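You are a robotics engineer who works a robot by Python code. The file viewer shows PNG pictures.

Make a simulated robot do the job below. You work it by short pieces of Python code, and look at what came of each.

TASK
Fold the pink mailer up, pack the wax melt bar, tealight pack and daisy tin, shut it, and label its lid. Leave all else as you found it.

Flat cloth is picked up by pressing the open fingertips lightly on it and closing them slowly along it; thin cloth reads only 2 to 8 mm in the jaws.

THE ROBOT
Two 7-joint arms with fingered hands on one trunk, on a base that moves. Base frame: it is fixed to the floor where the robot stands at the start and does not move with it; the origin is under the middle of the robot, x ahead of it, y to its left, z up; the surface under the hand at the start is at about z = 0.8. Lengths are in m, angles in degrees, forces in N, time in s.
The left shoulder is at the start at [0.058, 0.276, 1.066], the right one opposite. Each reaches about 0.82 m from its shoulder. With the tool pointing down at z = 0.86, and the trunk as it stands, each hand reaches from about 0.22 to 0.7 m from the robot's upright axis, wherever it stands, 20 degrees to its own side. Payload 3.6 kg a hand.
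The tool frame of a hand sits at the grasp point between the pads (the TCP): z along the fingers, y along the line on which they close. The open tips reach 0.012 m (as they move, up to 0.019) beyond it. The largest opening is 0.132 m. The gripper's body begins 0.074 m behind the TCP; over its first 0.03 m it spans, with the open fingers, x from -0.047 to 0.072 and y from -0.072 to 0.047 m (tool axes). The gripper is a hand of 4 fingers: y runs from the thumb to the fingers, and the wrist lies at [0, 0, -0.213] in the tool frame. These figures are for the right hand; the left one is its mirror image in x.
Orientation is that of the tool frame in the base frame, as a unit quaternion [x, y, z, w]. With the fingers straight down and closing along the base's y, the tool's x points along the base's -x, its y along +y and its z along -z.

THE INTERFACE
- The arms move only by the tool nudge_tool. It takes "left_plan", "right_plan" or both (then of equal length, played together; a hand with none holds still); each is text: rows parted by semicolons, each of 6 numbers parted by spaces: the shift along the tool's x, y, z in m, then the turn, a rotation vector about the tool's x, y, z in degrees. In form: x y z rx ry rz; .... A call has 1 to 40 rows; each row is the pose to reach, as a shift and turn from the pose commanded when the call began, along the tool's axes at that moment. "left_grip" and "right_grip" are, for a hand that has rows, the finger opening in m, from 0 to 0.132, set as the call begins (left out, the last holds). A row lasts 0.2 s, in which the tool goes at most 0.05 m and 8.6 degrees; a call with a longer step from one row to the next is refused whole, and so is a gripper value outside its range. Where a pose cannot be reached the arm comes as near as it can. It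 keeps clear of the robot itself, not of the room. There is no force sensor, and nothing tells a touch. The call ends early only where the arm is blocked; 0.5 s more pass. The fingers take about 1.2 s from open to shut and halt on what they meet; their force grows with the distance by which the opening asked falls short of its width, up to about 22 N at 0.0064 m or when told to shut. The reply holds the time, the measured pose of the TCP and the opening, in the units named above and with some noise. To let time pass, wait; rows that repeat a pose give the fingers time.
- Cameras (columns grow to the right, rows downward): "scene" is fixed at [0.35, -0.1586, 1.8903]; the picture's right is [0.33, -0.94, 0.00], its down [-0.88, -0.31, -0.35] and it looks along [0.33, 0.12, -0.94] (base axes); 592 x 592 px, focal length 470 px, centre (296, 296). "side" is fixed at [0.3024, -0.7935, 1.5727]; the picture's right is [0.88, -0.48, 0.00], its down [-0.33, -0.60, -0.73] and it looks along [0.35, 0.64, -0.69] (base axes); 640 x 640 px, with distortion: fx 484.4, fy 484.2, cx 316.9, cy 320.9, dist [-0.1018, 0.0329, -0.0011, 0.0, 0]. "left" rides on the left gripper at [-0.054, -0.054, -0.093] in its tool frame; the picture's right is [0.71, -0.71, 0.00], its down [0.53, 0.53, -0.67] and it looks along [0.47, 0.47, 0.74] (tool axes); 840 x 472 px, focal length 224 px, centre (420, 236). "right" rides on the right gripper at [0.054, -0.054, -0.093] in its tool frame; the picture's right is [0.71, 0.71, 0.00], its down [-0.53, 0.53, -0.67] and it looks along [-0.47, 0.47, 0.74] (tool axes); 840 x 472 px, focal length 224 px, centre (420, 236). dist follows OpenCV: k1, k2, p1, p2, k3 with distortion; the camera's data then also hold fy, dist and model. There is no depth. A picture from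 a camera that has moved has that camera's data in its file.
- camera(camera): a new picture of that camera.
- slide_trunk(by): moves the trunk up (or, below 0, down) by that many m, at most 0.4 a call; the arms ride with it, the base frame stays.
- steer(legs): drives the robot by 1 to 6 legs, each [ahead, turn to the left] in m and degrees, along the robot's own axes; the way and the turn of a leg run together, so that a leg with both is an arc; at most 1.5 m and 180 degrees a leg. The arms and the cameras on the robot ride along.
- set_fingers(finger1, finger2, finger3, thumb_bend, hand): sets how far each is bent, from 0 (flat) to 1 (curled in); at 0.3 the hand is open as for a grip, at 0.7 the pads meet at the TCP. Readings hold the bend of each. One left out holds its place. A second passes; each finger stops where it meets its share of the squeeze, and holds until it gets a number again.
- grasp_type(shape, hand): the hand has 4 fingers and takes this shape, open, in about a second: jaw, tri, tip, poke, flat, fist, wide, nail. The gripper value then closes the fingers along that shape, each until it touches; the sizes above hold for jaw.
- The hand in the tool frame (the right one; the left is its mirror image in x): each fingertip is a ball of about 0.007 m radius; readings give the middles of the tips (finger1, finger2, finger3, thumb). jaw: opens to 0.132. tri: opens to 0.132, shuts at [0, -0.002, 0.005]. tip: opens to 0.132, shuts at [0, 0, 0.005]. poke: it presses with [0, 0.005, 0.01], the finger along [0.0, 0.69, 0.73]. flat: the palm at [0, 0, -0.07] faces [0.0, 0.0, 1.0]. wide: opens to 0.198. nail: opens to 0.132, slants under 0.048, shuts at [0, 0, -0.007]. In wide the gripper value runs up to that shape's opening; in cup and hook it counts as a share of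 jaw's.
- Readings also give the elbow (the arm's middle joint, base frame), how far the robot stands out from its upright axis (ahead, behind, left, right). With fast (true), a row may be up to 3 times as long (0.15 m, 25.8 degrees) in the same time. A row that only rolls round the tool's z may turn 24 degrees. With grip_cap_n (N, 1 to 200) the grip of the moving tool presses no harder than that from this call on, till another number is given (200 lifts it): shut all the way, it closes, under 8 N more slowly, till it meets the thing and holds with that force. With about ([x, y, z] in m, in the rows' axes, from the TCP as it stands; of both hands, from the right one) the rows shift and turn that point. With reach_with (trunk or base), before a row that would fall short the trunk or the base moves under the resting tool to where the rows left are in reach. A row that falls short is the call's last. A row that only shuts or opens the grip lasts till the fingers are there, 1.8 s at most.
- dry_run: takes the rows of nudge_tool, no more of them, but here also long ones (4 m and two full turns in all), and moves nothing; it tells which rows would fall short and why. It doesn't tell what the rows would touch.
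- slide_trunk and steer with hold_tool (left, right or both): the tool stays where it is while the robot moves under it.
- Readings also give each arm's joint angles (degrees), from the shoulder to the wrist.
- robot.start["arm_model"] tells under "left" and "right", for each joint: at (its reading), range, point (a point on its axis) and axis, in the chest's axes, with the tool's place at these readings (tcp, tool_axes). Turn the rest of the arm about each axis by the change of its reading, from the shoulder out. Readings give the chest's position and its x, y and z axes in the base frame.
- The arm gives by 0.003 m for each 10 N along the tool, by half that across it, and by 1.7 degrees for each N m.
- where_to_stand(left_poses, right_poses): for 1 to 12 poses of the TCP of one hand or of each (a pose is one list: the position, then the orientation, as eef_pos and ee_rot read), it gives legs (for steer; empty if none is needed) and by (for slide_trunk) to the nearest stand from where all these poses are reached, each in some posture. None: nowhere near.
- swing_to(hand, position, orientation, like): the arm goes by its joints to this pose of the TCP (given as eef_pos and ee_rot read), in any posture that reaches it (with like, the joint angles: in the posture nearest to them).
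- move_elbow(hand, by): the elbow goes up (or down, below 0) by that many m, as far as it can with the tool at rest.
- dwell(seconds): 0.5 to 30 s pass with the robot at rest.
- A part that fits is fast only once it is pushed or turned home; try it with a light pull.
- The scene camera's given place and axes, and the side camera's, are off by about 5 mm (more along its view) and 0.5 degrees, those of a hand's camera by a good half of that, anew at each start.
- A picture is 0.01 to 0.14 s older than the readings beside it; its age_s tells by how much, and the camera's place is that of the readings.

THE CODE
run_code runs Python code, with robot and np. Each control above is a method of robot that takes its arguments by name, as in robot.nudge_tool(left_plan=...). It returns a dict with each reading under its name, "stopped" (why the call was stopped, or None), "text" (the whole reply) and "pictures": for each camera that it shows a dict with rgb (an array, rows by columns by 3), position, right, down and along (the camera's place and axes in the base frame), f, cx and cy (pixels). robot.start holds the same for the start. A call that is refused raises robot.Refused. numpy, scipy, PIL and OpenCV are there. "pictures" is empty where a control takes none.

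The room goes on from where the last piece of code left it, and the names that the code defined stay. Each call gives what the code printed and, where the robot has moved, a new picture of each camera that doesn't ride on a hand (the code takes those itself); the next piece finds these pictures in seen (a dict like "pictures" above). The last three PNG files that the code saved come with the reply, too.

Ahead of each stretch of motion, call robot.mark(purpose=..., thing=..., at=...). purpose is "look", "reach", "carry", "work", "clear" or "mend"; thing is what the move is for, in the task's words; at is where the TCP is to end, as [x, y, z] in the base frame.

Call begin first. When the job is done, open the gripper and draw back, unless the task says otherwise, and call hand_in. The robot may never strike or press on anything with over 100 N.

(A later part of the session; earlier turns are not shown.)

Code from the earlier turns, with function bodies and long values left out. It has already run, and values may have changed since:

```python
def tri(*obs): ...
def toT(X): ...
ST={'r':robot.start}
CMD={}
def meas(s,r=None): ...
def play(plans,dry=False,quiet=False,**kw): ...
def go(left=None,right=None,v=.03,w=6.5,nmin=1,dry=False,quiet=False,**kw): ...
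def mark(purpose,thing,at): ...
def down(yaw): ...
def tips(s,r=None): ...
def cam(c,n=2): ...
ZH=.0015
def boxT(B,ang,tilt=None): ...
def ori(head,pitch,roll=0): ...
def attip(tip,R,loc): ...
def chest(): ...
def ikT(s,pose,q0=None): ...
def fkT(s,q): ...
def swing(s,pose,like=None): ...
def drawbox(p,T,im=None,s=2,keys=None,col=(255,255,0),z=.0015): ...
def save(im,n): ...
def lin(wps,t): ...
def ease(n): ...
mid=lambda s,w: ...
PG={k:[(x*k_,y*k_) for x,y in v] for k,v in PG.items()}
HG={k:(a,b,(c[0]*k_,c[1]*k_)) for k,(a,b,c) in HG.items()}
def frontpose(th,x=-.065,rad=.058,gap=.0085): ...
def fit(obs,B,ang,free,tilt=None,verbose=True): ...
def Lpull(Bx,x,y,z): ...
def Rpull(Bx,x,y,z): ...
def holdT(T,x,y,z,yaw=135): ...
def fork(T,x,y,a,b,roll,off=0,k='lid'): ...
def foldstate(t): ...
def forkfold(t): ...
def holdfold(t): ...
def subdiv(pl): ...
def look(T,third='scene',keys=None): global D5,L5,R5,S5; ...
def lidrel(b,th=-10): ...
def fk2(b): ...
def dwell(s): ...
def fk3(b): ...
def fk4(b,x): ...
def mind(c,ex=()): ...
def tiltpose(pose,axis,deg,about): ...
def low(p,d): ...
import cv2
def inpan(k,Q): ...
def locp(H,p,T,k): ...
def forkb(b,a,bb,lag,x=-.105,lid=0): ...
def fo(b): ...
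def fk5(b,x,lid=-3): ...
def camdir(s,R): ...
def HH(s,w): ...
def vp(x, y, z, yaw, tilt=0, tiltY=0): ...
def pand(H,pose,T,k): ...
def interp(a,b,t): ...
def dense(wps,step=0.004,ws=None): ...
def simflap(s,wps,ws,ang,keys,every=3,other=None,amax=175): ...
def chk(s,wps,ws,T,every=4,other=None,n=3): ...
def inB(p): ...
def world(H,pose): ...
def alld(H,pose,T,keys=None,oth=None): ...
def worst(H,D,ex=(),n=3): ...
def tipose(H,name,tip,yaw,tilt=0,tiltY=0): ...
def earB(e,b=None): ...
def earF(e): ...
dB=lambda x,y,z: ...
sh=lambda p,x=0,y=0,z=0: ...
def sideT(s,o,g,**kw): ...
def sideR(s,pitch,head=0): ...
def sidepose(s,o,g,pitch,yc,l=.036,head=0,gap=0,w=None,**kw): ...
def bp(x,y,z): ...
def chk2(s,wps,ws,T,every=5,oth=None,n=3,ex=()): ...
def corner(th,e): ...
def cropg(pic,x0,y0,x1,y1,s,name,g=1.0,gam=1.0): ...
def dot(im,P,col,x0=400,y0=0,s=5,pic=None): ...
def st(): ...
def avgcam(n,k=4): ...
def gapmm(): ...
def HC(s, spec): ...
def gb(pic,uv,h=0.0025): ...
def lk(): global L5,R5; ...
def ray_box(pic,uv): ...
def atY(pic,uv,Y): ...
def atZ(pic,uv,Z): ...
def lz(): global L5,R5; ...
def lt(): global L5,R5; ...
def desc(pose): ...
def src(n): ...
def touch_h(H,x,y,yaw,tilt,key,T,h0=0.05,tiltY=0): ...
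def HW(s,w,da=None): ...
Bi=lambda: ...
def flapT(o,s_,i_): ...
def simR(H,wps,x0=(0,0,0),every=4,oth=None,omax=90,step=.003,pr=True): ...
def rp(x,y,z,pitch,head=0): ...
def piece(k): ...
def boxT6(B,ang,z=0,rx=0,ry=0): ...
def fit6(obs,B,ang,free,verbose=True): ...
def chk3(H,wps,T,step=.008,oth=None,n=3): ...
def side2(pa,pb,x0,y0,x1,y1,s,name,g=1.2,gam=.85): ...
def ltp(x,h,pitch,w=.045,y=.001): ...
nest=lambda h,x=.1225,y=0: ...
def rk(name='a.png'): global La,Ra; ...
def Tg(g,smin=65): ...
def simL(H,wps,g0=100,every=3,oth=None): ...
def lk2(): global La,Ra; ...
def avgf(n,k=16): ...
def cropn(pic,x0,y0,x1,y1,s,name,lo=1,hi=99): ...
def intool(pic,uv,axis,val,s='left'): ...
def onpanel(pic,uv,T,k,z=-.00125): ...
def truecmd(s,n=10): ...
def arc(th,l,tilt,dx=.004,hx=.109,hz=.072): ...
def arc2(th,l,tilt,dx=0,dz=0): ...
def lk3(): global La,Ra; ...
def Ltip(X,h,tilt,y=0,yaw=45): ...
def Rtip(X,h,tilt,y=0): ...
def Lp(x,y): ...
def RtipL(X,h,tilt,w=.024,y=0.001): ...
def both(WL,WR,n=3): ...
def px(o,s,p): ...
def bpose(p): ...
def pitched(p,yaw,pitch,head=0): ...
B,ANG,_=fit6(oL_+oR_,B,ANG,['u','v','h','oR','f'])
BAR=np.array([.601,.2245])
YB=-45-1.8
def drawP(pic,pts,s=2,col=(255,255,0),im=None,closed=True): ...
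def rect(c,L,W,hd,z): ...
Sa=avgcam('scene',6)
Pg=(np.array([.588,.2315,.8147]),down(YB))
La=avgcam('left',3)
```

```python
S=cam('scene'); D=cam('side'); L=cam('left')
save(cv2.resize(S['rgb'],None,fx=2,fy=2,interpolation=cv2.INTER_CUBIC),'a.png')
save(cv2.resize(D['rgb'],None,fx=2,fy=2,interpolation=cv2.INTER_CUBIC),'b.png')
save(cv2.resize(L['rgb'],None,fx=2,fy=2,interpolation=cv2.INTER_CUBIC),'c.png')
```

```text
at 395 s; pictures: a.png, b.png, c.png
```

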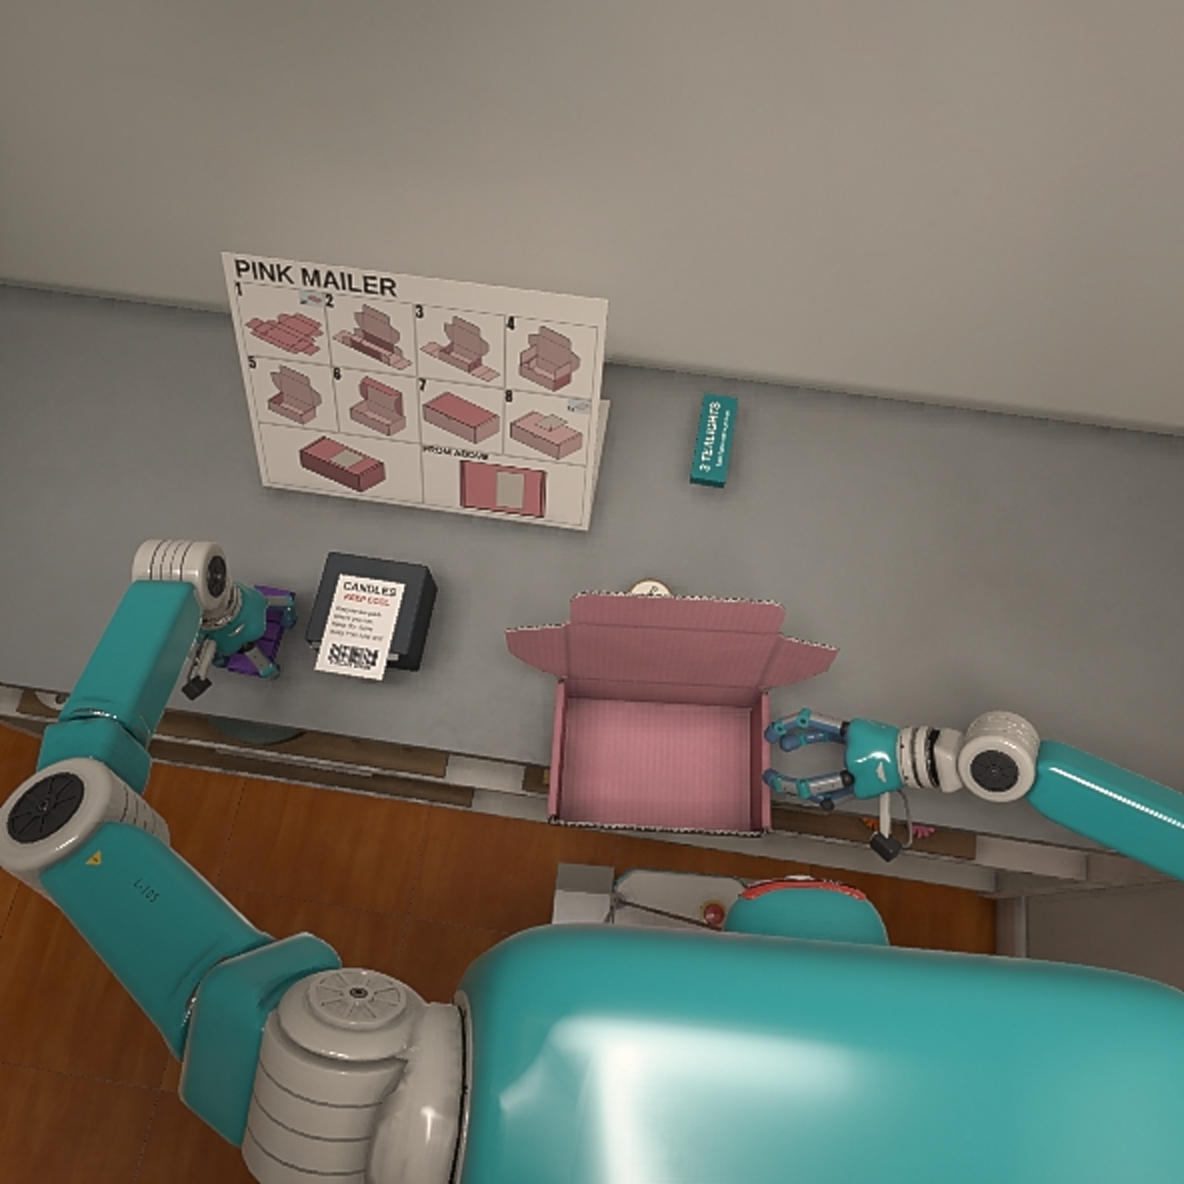

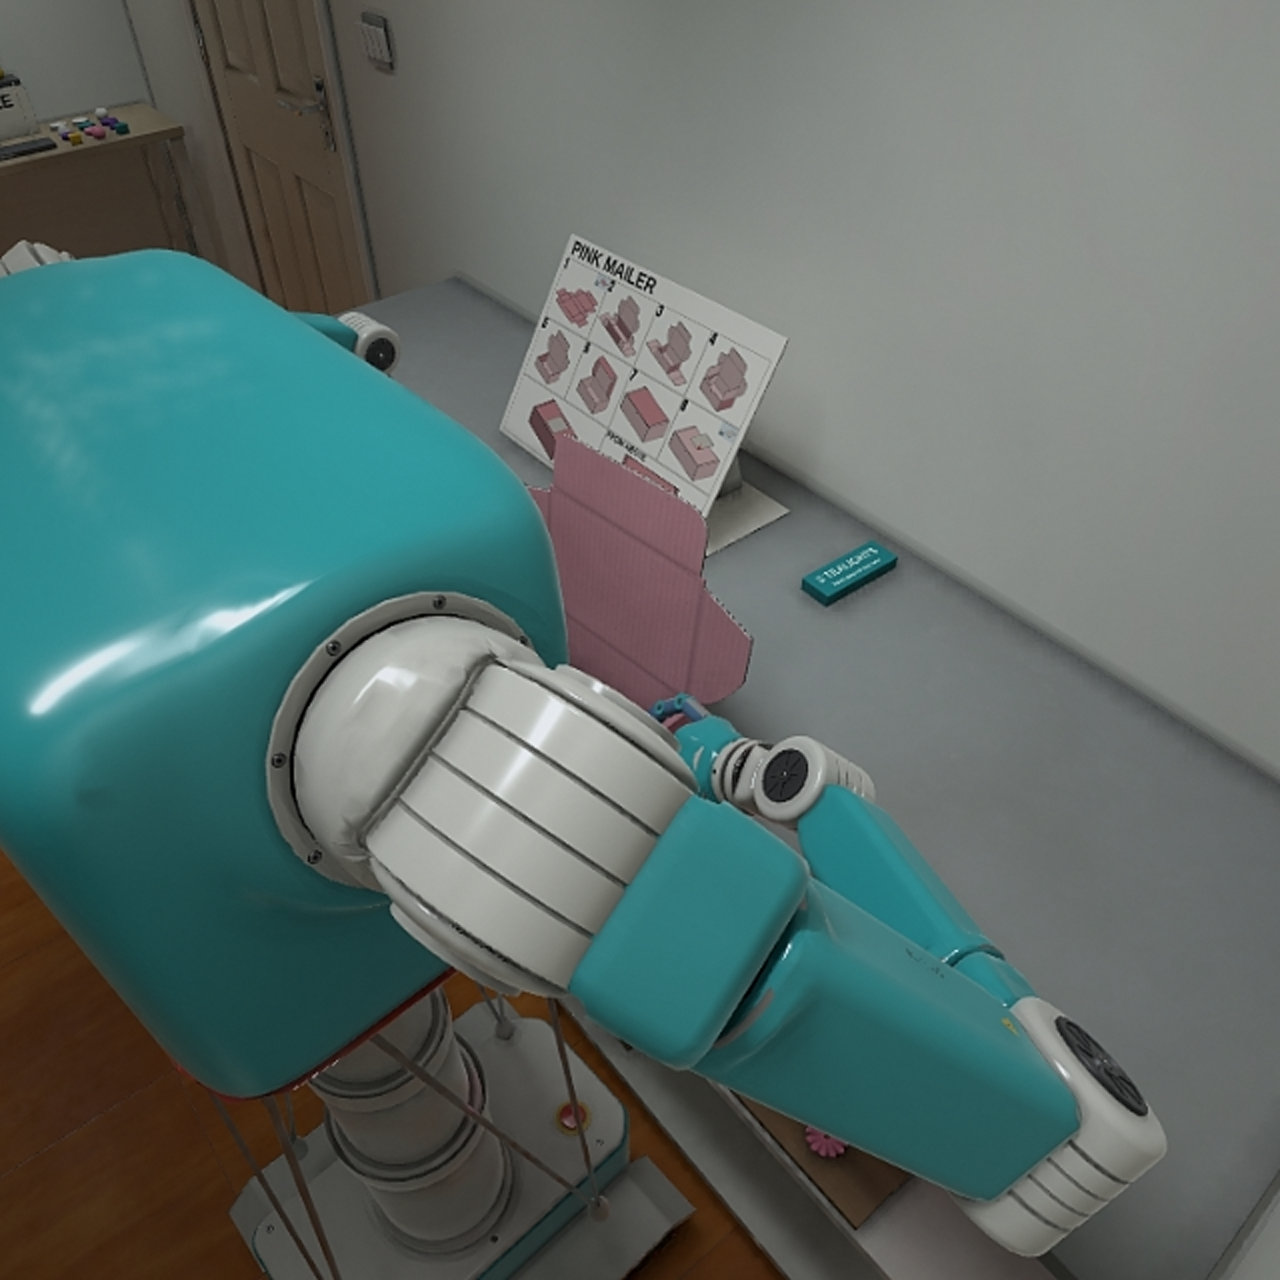

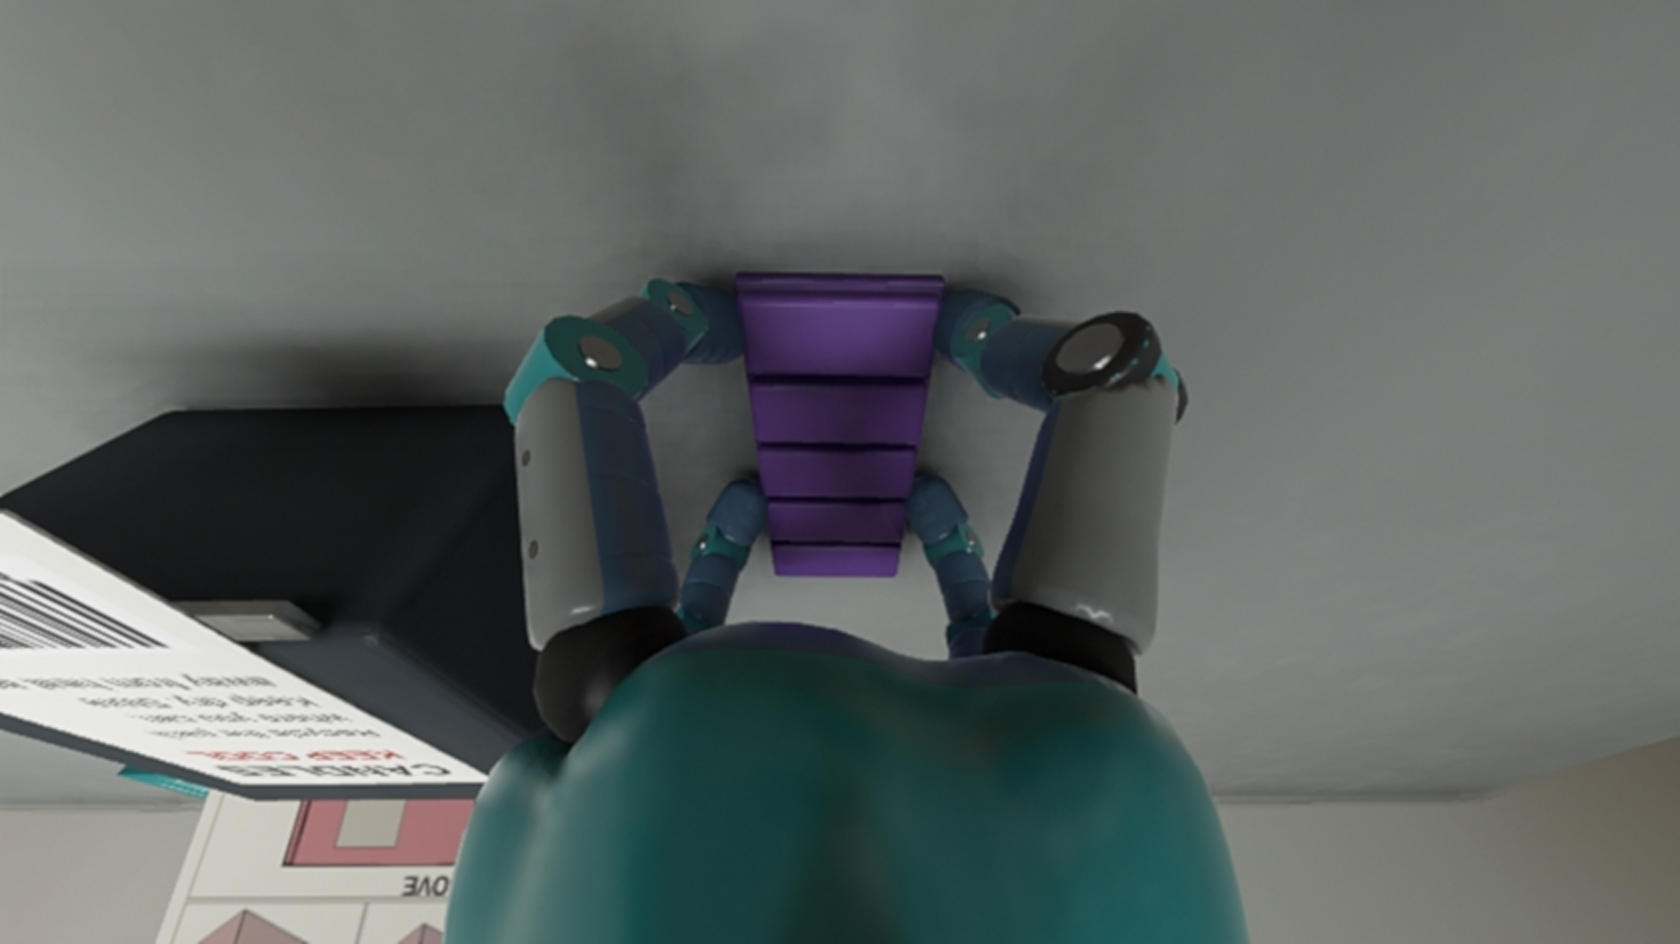

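```python
T=boxT(B,{**ANG,'wL':-8})
H=HW('left',0.067)
print(set(H[0]))
p0=CMD['left']
def barpts(pose):
    # bar in hand: defined from grasp pose
    P=np.array([np.r_[np.array([0.603,0.2315])+np.array([i*.056,j*.025]),z] for i in np.linspace(-1,1,7) for j in(-1,1) for z in(.80,.815)])
    loc=(P-p0[0])@p0[1]
    return loc
BL=barpts(p0)
HB=(np.r_[H[0],['bar']*len(BL)],np.r_[H[1],BL],np.r_[H[2],np.zeros(len(BL))])
tgt=vp(0.026,0.022,0.0180,-45)
W=[(p0[0]+np.array([0,0,.04]),p0[1]),(np.array([0.565,0.215,0.925]),down(-52)),(np.array([0.525,0.12,0.95]),down(-75)),(np.array([0.50,-0.02,0.955]),down(-105)),(np.array([0.505,-0.16,0.955]),down(-126)),vp(0.02,0.010,0.135,-45),vp(0.026,0.018,0.095,-45),vp(0.026,0.020,0.05,-45),tgt]
chk3(HB,[p0]+W,T,step=.02,oth=(HW('right',0.045),CMD['right']))
q=None
for w in W:
    q,e,el=ikT('left',w,q); print(np.round(q),np.round(e,4),el.round(3))
```

```text
{np.str_('thm'), np.str_('f1d'), np.str_('wrist'), np.str_('thd'), np.str_('f1tip'), np.str_('f2tip'), np.str_('palm'), np.str_('thtip'), np.str_('f3tip'), np.str_('f2p'), np.str_('f3d'), np.str_('thp'), np.str_('neck'), np.str_('f3p'), np.str_('f2m'), np.str_('f3m'), np.str_('f1p'), np.str_('f2d'), np.str_('cam'), np.str_('f1m')}
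0.33 [-0.484  0.115  0.028] [(13, 'bar', 'table'), (262, 'wrist', 'wL'), (320, 'wrist', 'lid')]
0.67 [-0.484  0.115  0.041] [(27, 'bar', 'table'), (264, 'wrist', 'wL'), (321, 'wrist', 'lid')]
1.00 [-0.484  0.115  0.055] [(40, 'bar', 'table'), (267, 'wrist', 'wL'), (323, 'f2p', 'oL')]
1.25 [-0.481  0.109  0.072] [(58, 'bar', 'table'), (264, 'f2p', 'wL'), (319, 'f2p', 'oL')]
1.50 [-0.477  0.103  0.09 ] [(75, 'bar', 'table'), (257, 'f2p', 'wL'), (316, 'f2p', 'oL')]
1.75 [-0.473  0.097  0.107] [(93, 'bar', 'table'), (252, 'f2p', 'wL'), (314, 'f2p', 'lid')]
2.00 [-0.47   0.091  0.125] [(110, 'bar', 'table'), (246, 'f2p', 'wL'), (309, 'f2p', 'lid')]
2.17 [-0.455  0.083  0.129] [(114, 'bar', 'table'), (228, 'f2p', 'wL'), (291, 'f2p', 'lid')]
2.33 [-0.439  0.075  0.133] [(119, 'bar', 'table'), (211, 'f2p', 'wL'), (273, 'f2p', 'lid')]
2.50 [-0.424  0.067  0.137] [(123, 'bar', 'table'), (195, 'f2p', 'wL'), (256, 'f2p', 'lid')]
2.67 [-0.409  0.059  0.142] [(127, 'bar', 'table'), (179, 'f2p', 'wL'), (240, 'f2p', 'lid')]
2.83 [-0.394  0.051  0.146] [(131, 'bar', 'table'), (166, 'f2p', 'wL'), (225, 'f2p', 'lid')]
3.00 [-0.379  0.043  0.15 ] [(135, 'bar', 'table'), (152, 'bar', 'wL'), (211, 'f2p', 'lid')]
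3.12 [-0.362  0.038  0.151] [(133, 'bar', 'wL'), (136, 'bar', 'table'), (193, 'bar', 'lid')]
3.25 [-0.344  0.034  0.151] [(115, 'bar', 'wL'), (137, 'bar', 'table'), (174, 'bar', 'lid')]
3.38 [-0.327  0.029  0.152] [(98, 'bar', 'wL'), (137, 'bar', 'table'), (156, 'bar', 'lid')]
3.50 [-0.31   0.024  0.152] [(85, 'bar', 'wL'), (138, 'bar', 'table'), (139, 'bar', 'lid')]
3.62 [-0.293  0.02   0.153] [(75, 'bar', 'wL'), (124, 'bar', 'lid'), (124, 'bar', 'oL')]
3.75 [-0.276  0.015  0.154] [(67, 'bar', 'wL'), (109, 'bar', 'oL'), (109, 'bar', 'sL')]
3.88 [-0.259  0.01   0.154] [(51, 'bar', 'wL'), (95, 'bar', 'oL'), (95, 'bar', 'sL')]
4.00 [-0.241  0.006  0.155] [(42, 'bar', 'wL'), (84, 'bar', 'oL'), (84, 'bar', 'sL')]
4.12 [-0.224  0.005  0.155] [(39, 'bar', 'wL'), (71, 'bar', 'lid'), (74, 'bar', 'oL')]
4.25 [-0.206  0.004  0.155] [(39, 'f3p', 'wL'), (56, 'bar', 'lid'), (68, 'bar', 'oL')]
4.38 [-0.189  0.003  0.155] [(38, 'f3p', 'wL'), (45, 'bar', 'lid'), (66, 'bar', 'iL')]
4.50 [-0.171  0.002  0.155] [(37, 'f3p', 'wL'), (41, 'bar', 'lid'), (56, 'f3p', 'tuck')]
4.62 [-0.154  0.001  0.155] [(37, 'f3p', 'wL'), (38, 'f3p', 'lid'), (48, 'f3p', 'tuck')]
4.75 [-0.136  0.     0.155] [(37, 'f3p', 'lid'), (37, 'f3p', 'wL'), (46, 'f3p', 'tuck')]
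4.88 [-0.119 -0.001  0.155] [(40, 'f3p', 'lid'), (44, 'f3p', 'wL'), (48, 'f3p', 'tuck')]
5.00 [-0.101 -0.001  0.155] [(42, 'f3p', 'lid'), (50, 'f3p', 'tuck'), (53, 'thp', 'wL')]
5.14 [-0.084  0.     0.152] [(41, 'f3p', 'lid'), (48, 'thp', 'wL'), (50, 'f3p', 'tuck')]
5.29 [-0.067  0.002  0.149] [(39, 'f3p', 'lid'), (43, 'thp', 'wL'), (49, 'palm', 'tuck')]
5.43 [-0.049  0.003  0.146] [(37, 'f3p', 'lid'), (42, 'thp', 'wL'), (47, 'palm', 'tuck')]
5.57 [-0.032  0.005  0.144] [(36, 'f3p', 'lid'), (45, 'palm', 'tuck'), (47, 'thp', 'wL')]
5.71 [-0.015  0.007  0.141] [(34, 'f3p', 'lid'), (43, 'palm', 'tuck'), (56, 'thp', 'wL')]
5.86 [0.003 0.008 0.138] [(33, 'f3p', 'lid'), (41, 'bar', 'other'), (41, 'palm', 'tuck')]
6.00 [0.02  0.01  0.135] [(26, 'bar', 'other'), (31, 'thp', 'lid'), (39, 'palm', 'tuck')]
6.33 [0.022 0.013 0.122] [(19, 'bar', 'other'), (27, 'thp', 'lid'), (35, 'palm', 'tuck')]
6.67 [0.024 0.015 0.108] [(18, 'bar', 'other'), (23, 'thp', 'lid'), (24, 'bar', 'iR')]
7.00 [0.026 0.018 0.095] [(13, 'bar', 'iR'), (13, 'bar', 'sR'), (17, 'bar', 'eBR')]
7.33 [0.026 0.019 0.08 ] [(10, 'bar', 'iR'), (12, 'bar', 'sR'), (15, 'bar', 'eBR')]
7.67 [0.026 0.019 0.065] [(10, 'bar', 'iR'), (12, 'bar', 'sR'), (13, 'thp', 'lid')]
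8.00 [0.026 0.02  0.05 ] [(10, 'bar', 'iR'), (11, 'thp', 'lid'), (12, 'thm', 'b')]
8.50 [0.026 0.021 0.034] [(8, 'thp', 'b'), (8, 'thp', 'lid'), (10, 'bar', 'iR')]
9.00 [0.026 0.022 0.018] [(0, 'bar', 'base'), (3, 'bar', 'table'), (6, 'thp', 'b')]
[ 28.  66. -42.  67.  77. -70. -50.] 0.002 [0.321 0.189 1.171]
[ 24.  78. -38.  85.  81. -74. -46.] 0.0043 [0.288 0.214 1.22 ]
[ 21.  84. -38. 111.  79. -74. -48.] 0.0042 [0.267 0.222 1.246]
[ 30.  72. -46. 129.  68. -86. -49.] 0.005 [0.316 0.201 1.199]
[ 44.  48. -59. 129.  62. -98. -49.] 0.0057 [0.416 0.114 1.141]
[  51.   25.  -66.  112.   58. -100.  -46.] 0.0044 [0.471 0.002 1.114]
[ 50.  24. -69. 106.  54. -95. -49.] 0.0012 [ 0.464 -0.005  1.101]
[ 47.  22. -72. 100.  50. -89. -52.] 0.0012 [ 0.454 -0.009  1.086]
[ 45.  21. -74.  94.  48. -85. -55.] 0.001 [ 0.446 -0.015  1.076]
at 395 s; pictures: none, as the robot has not moved
```

```python
tgt=vp(0.023,0.021,0.0180,-45)
W=[(p0[0]+np.array([0,0,.04]),p0[1]),(np.array([0.565,0.215,0.925]),down(-52)),(np.array([0.53,0.12,0.95]),down(-75)),(np.array([0.505,-0.02,0.955]),down(-105)),(np.array([0.51,-0.16,0.95]),down(-126)),vp(0.012,0.010,0.125,-45)]
go(left=W,v=.035,w=6.5,dry=True)
```

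```text
dry: every row is in reach
left fingertips at the last pose, as now bent (base frame): [[0.531, -0.153, 0.92], [0.546, -0.208, 0.92], [0.6, -0.191, 0.92], [0.586, -0.137, 0.92]]
at 395 s; pictures: scene, side
```

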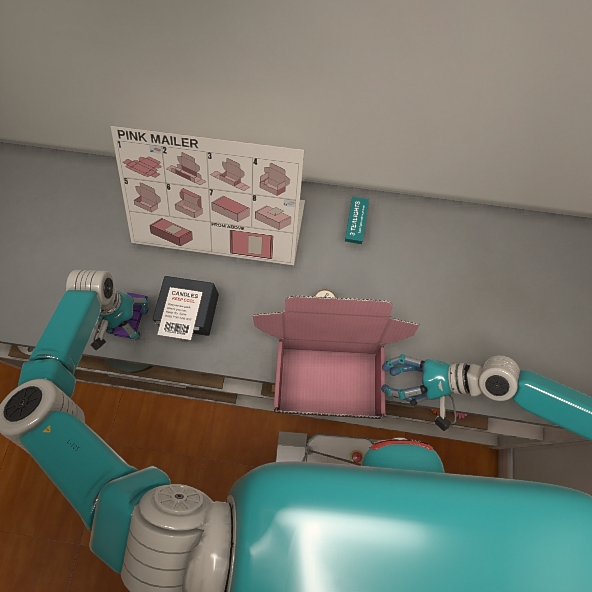

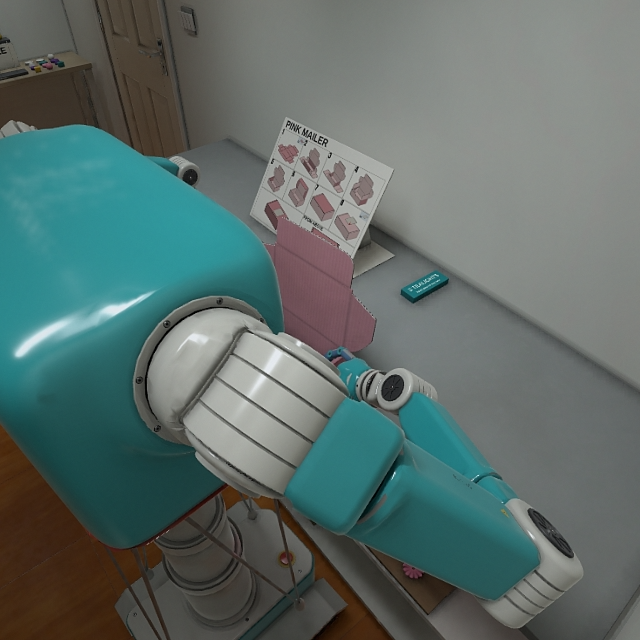

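```python
mark('carry','wax melt bar',tgt[0])
go(left=W,v=.035,w=6.5)
T=boxT(B,{**ANG,'wL':-8})
La=avgcam('left',3); Ra=avgcam('right',3); Sa=avgcam('scene',3)
def drawbar(pic,pose,im,s):
    P=BL@pose[1].T+pose[0]
    for z in (0,1):
        Q=P[[0+z,2+z,26+z,24+z]]
        drawP(pic,Q,s=s,col=(0,255,0),im=im)
    return im
pm=meas('left')
save(drawbar(La,pm,drawbox(La,T),2),'a.png'); save(drawbar(Ra,pm,drawbox(Ra,T),2),'b.png'); save(drawbar(Sa,pm,drawbox(Sa,T,s=5),5)[1300:2300,1100:2400],'c.png')
```

```text
TEXT ["left joints allow a turn about the tool's z of: [140.0, -230.0]"]
left p [ 0.524  -0.2727  0.9262] err mm [-2.3 -0.6  1.2] rot err [-0.2 -0.1  0.3] w 0.0647 q [50.3, 26.7, -66.5, 112.9, 57.0, -98.7, -46.6] elbow [0.468 0.011 1.113]
at 400 s; pictures: scene, side, a.png, b.png, c.png
```

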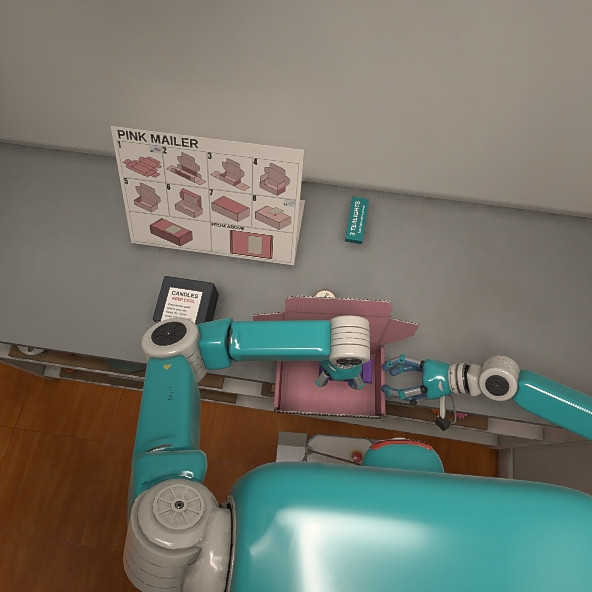

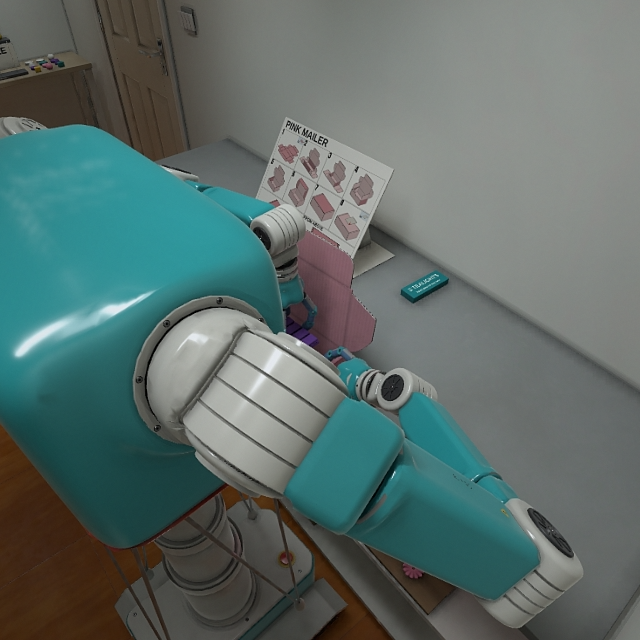

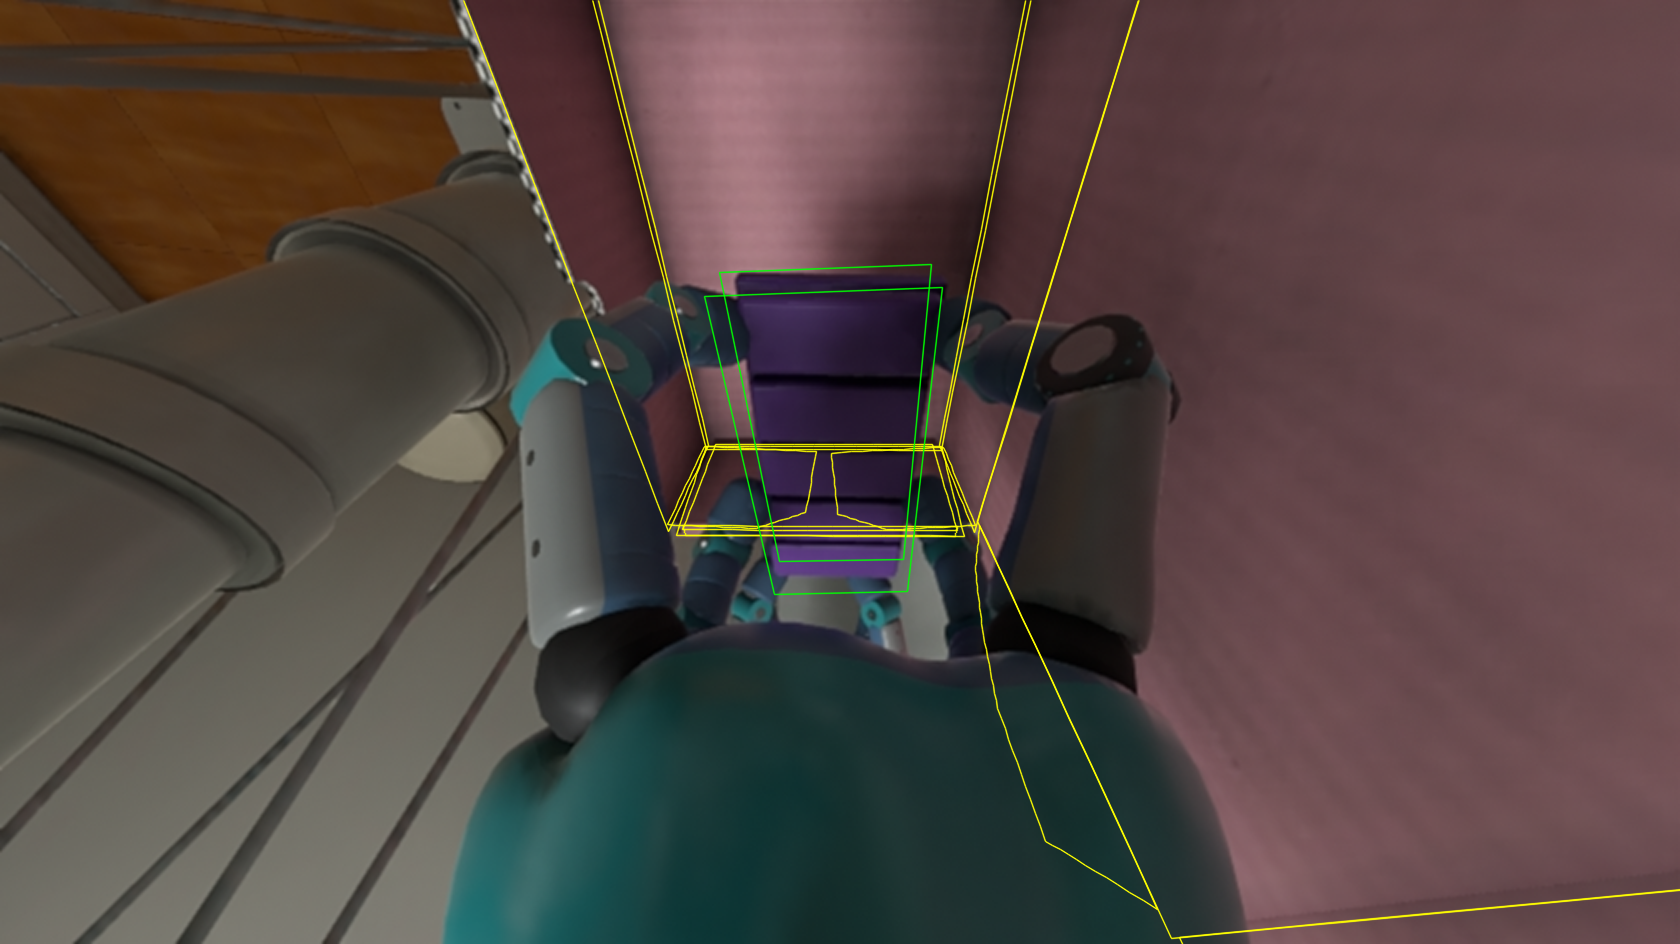

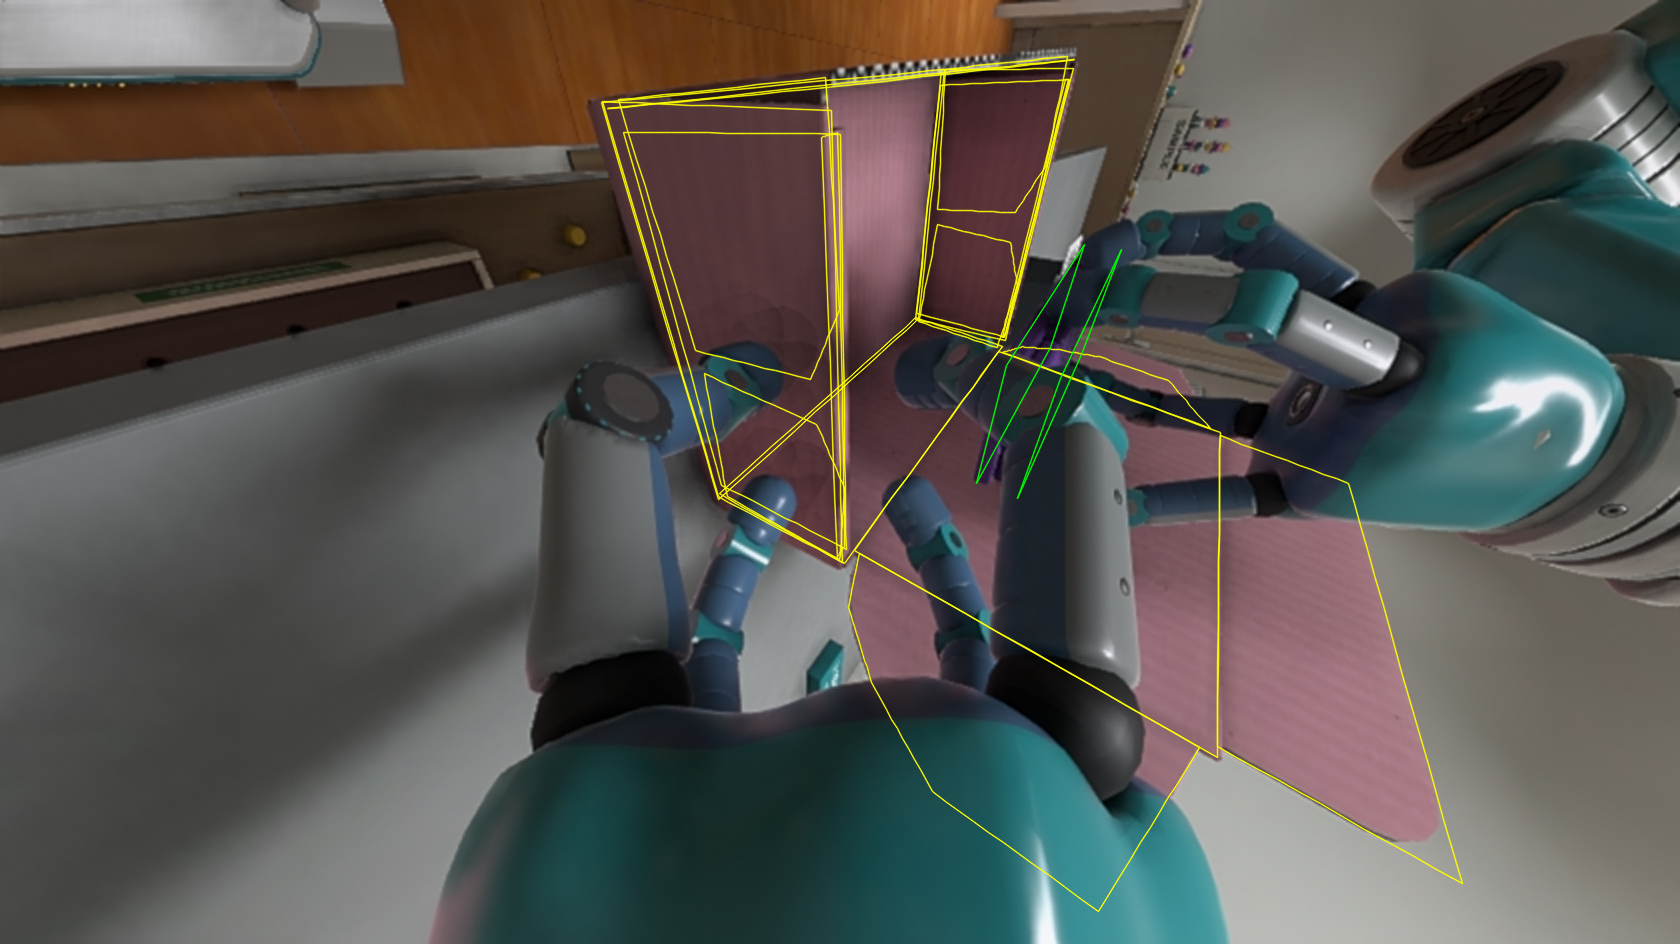

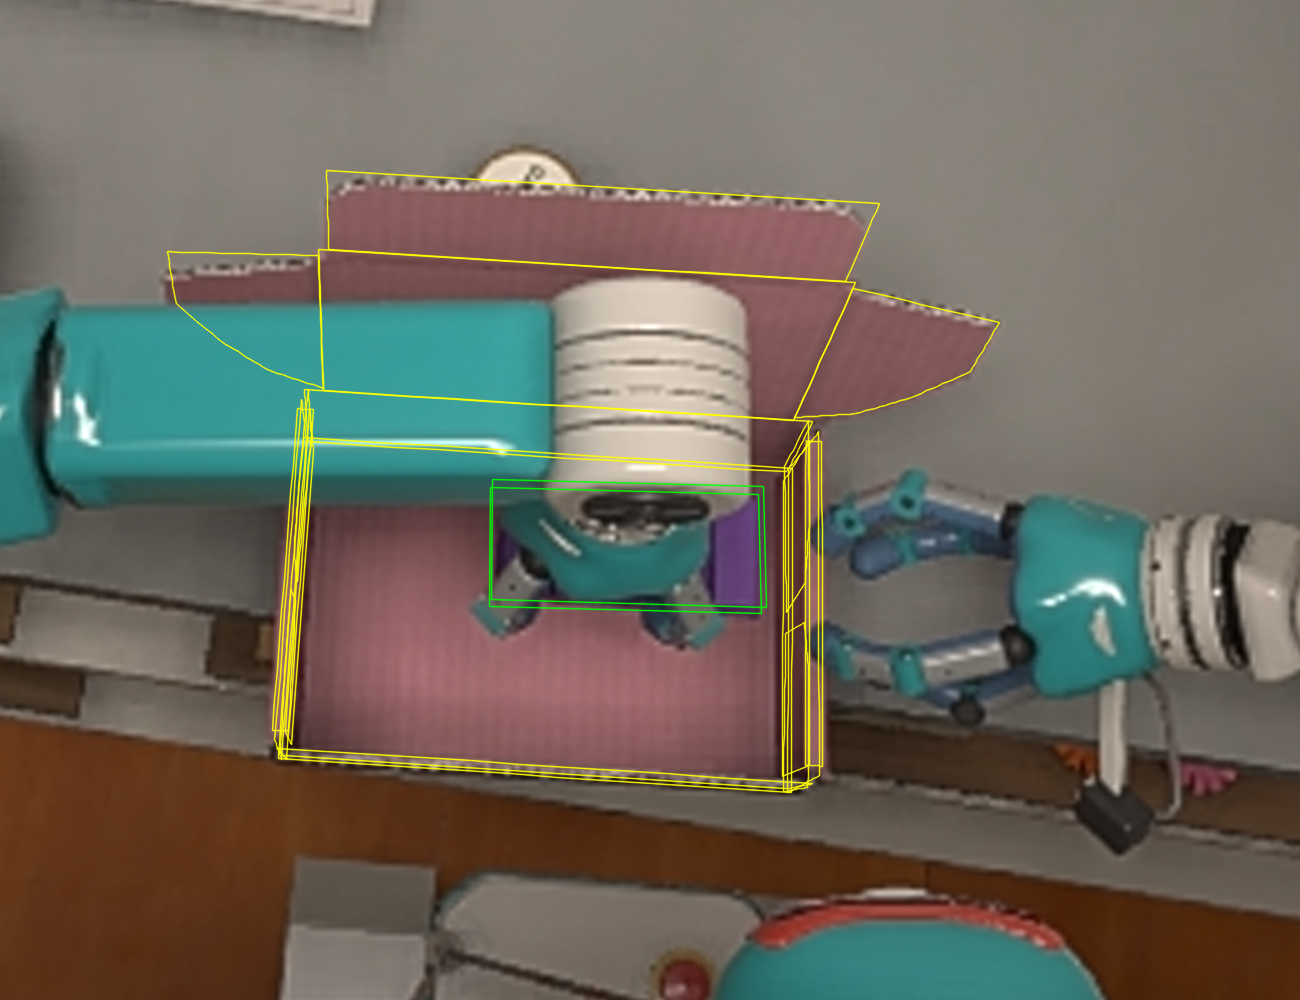

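```python
tgt=vp(0.024,0.022,0.0176,-44.5)
go(left=[vp(0.021,0.017,0.092,-44.8),vp(0.024,0.020,0.05,-44.5),vp(0.024,0.022,0.026,-44.5),tgt],v=.02,nmin=7)
print(st())
La=avgcam('left',2); save(drawbox(La,boxT(B,ANG)),'a.png')
mark('clear','wax melt bar',vp(0.02,0.01,0.13,-44.5)[0])
play({'left':[tgt]},left_grip=0.079)
La=avgcam('left',2); save(drawbox(La,boxT(B,ANG)),'b.png')
```

```text
TEXT ["left joints allow a turn about the tool's z of: [140.0, -200.0]"]
left p [ 0.5385 -0.2848  0.8172] err mm [-0.8 -1.8 -0.4] rot err [-0.3 -0.  -0.3] w 0.0647 q [45.1, 21.3, -74.0, 94.8, 48.3, -84.7, -54.5] elbow [ 0.447 -0.013  1.08 ]
R [ 0.1303 -0.0019  0.0832] f1 [ 0.1149 -0.022   0.098 ]  L [0.0258 0.0211 0.0172] [array([-0.0013, -0.0069,  0.0125]), array([ 0.0539, -0.0069,  0.012 ]), array([0.0529, 0.049 , 0.0121])]
None
TEXT ["left joints allow a turn about the tool's z of: [140.0, -200.0]"]
left p [ 0.5386 -0.2846  0.8169] err mm [-0.7 -1.6 -0.7] rot err [-0.2 -0.1 -0.2] w 0.0793 q [45.0, 21.3, -74.1, 94.8, 48.2, -84.6, -54.4] elbow [ 0.446 -0.011  1.076]
at 403 s; pictures: scene, side, a.png, b.png
```

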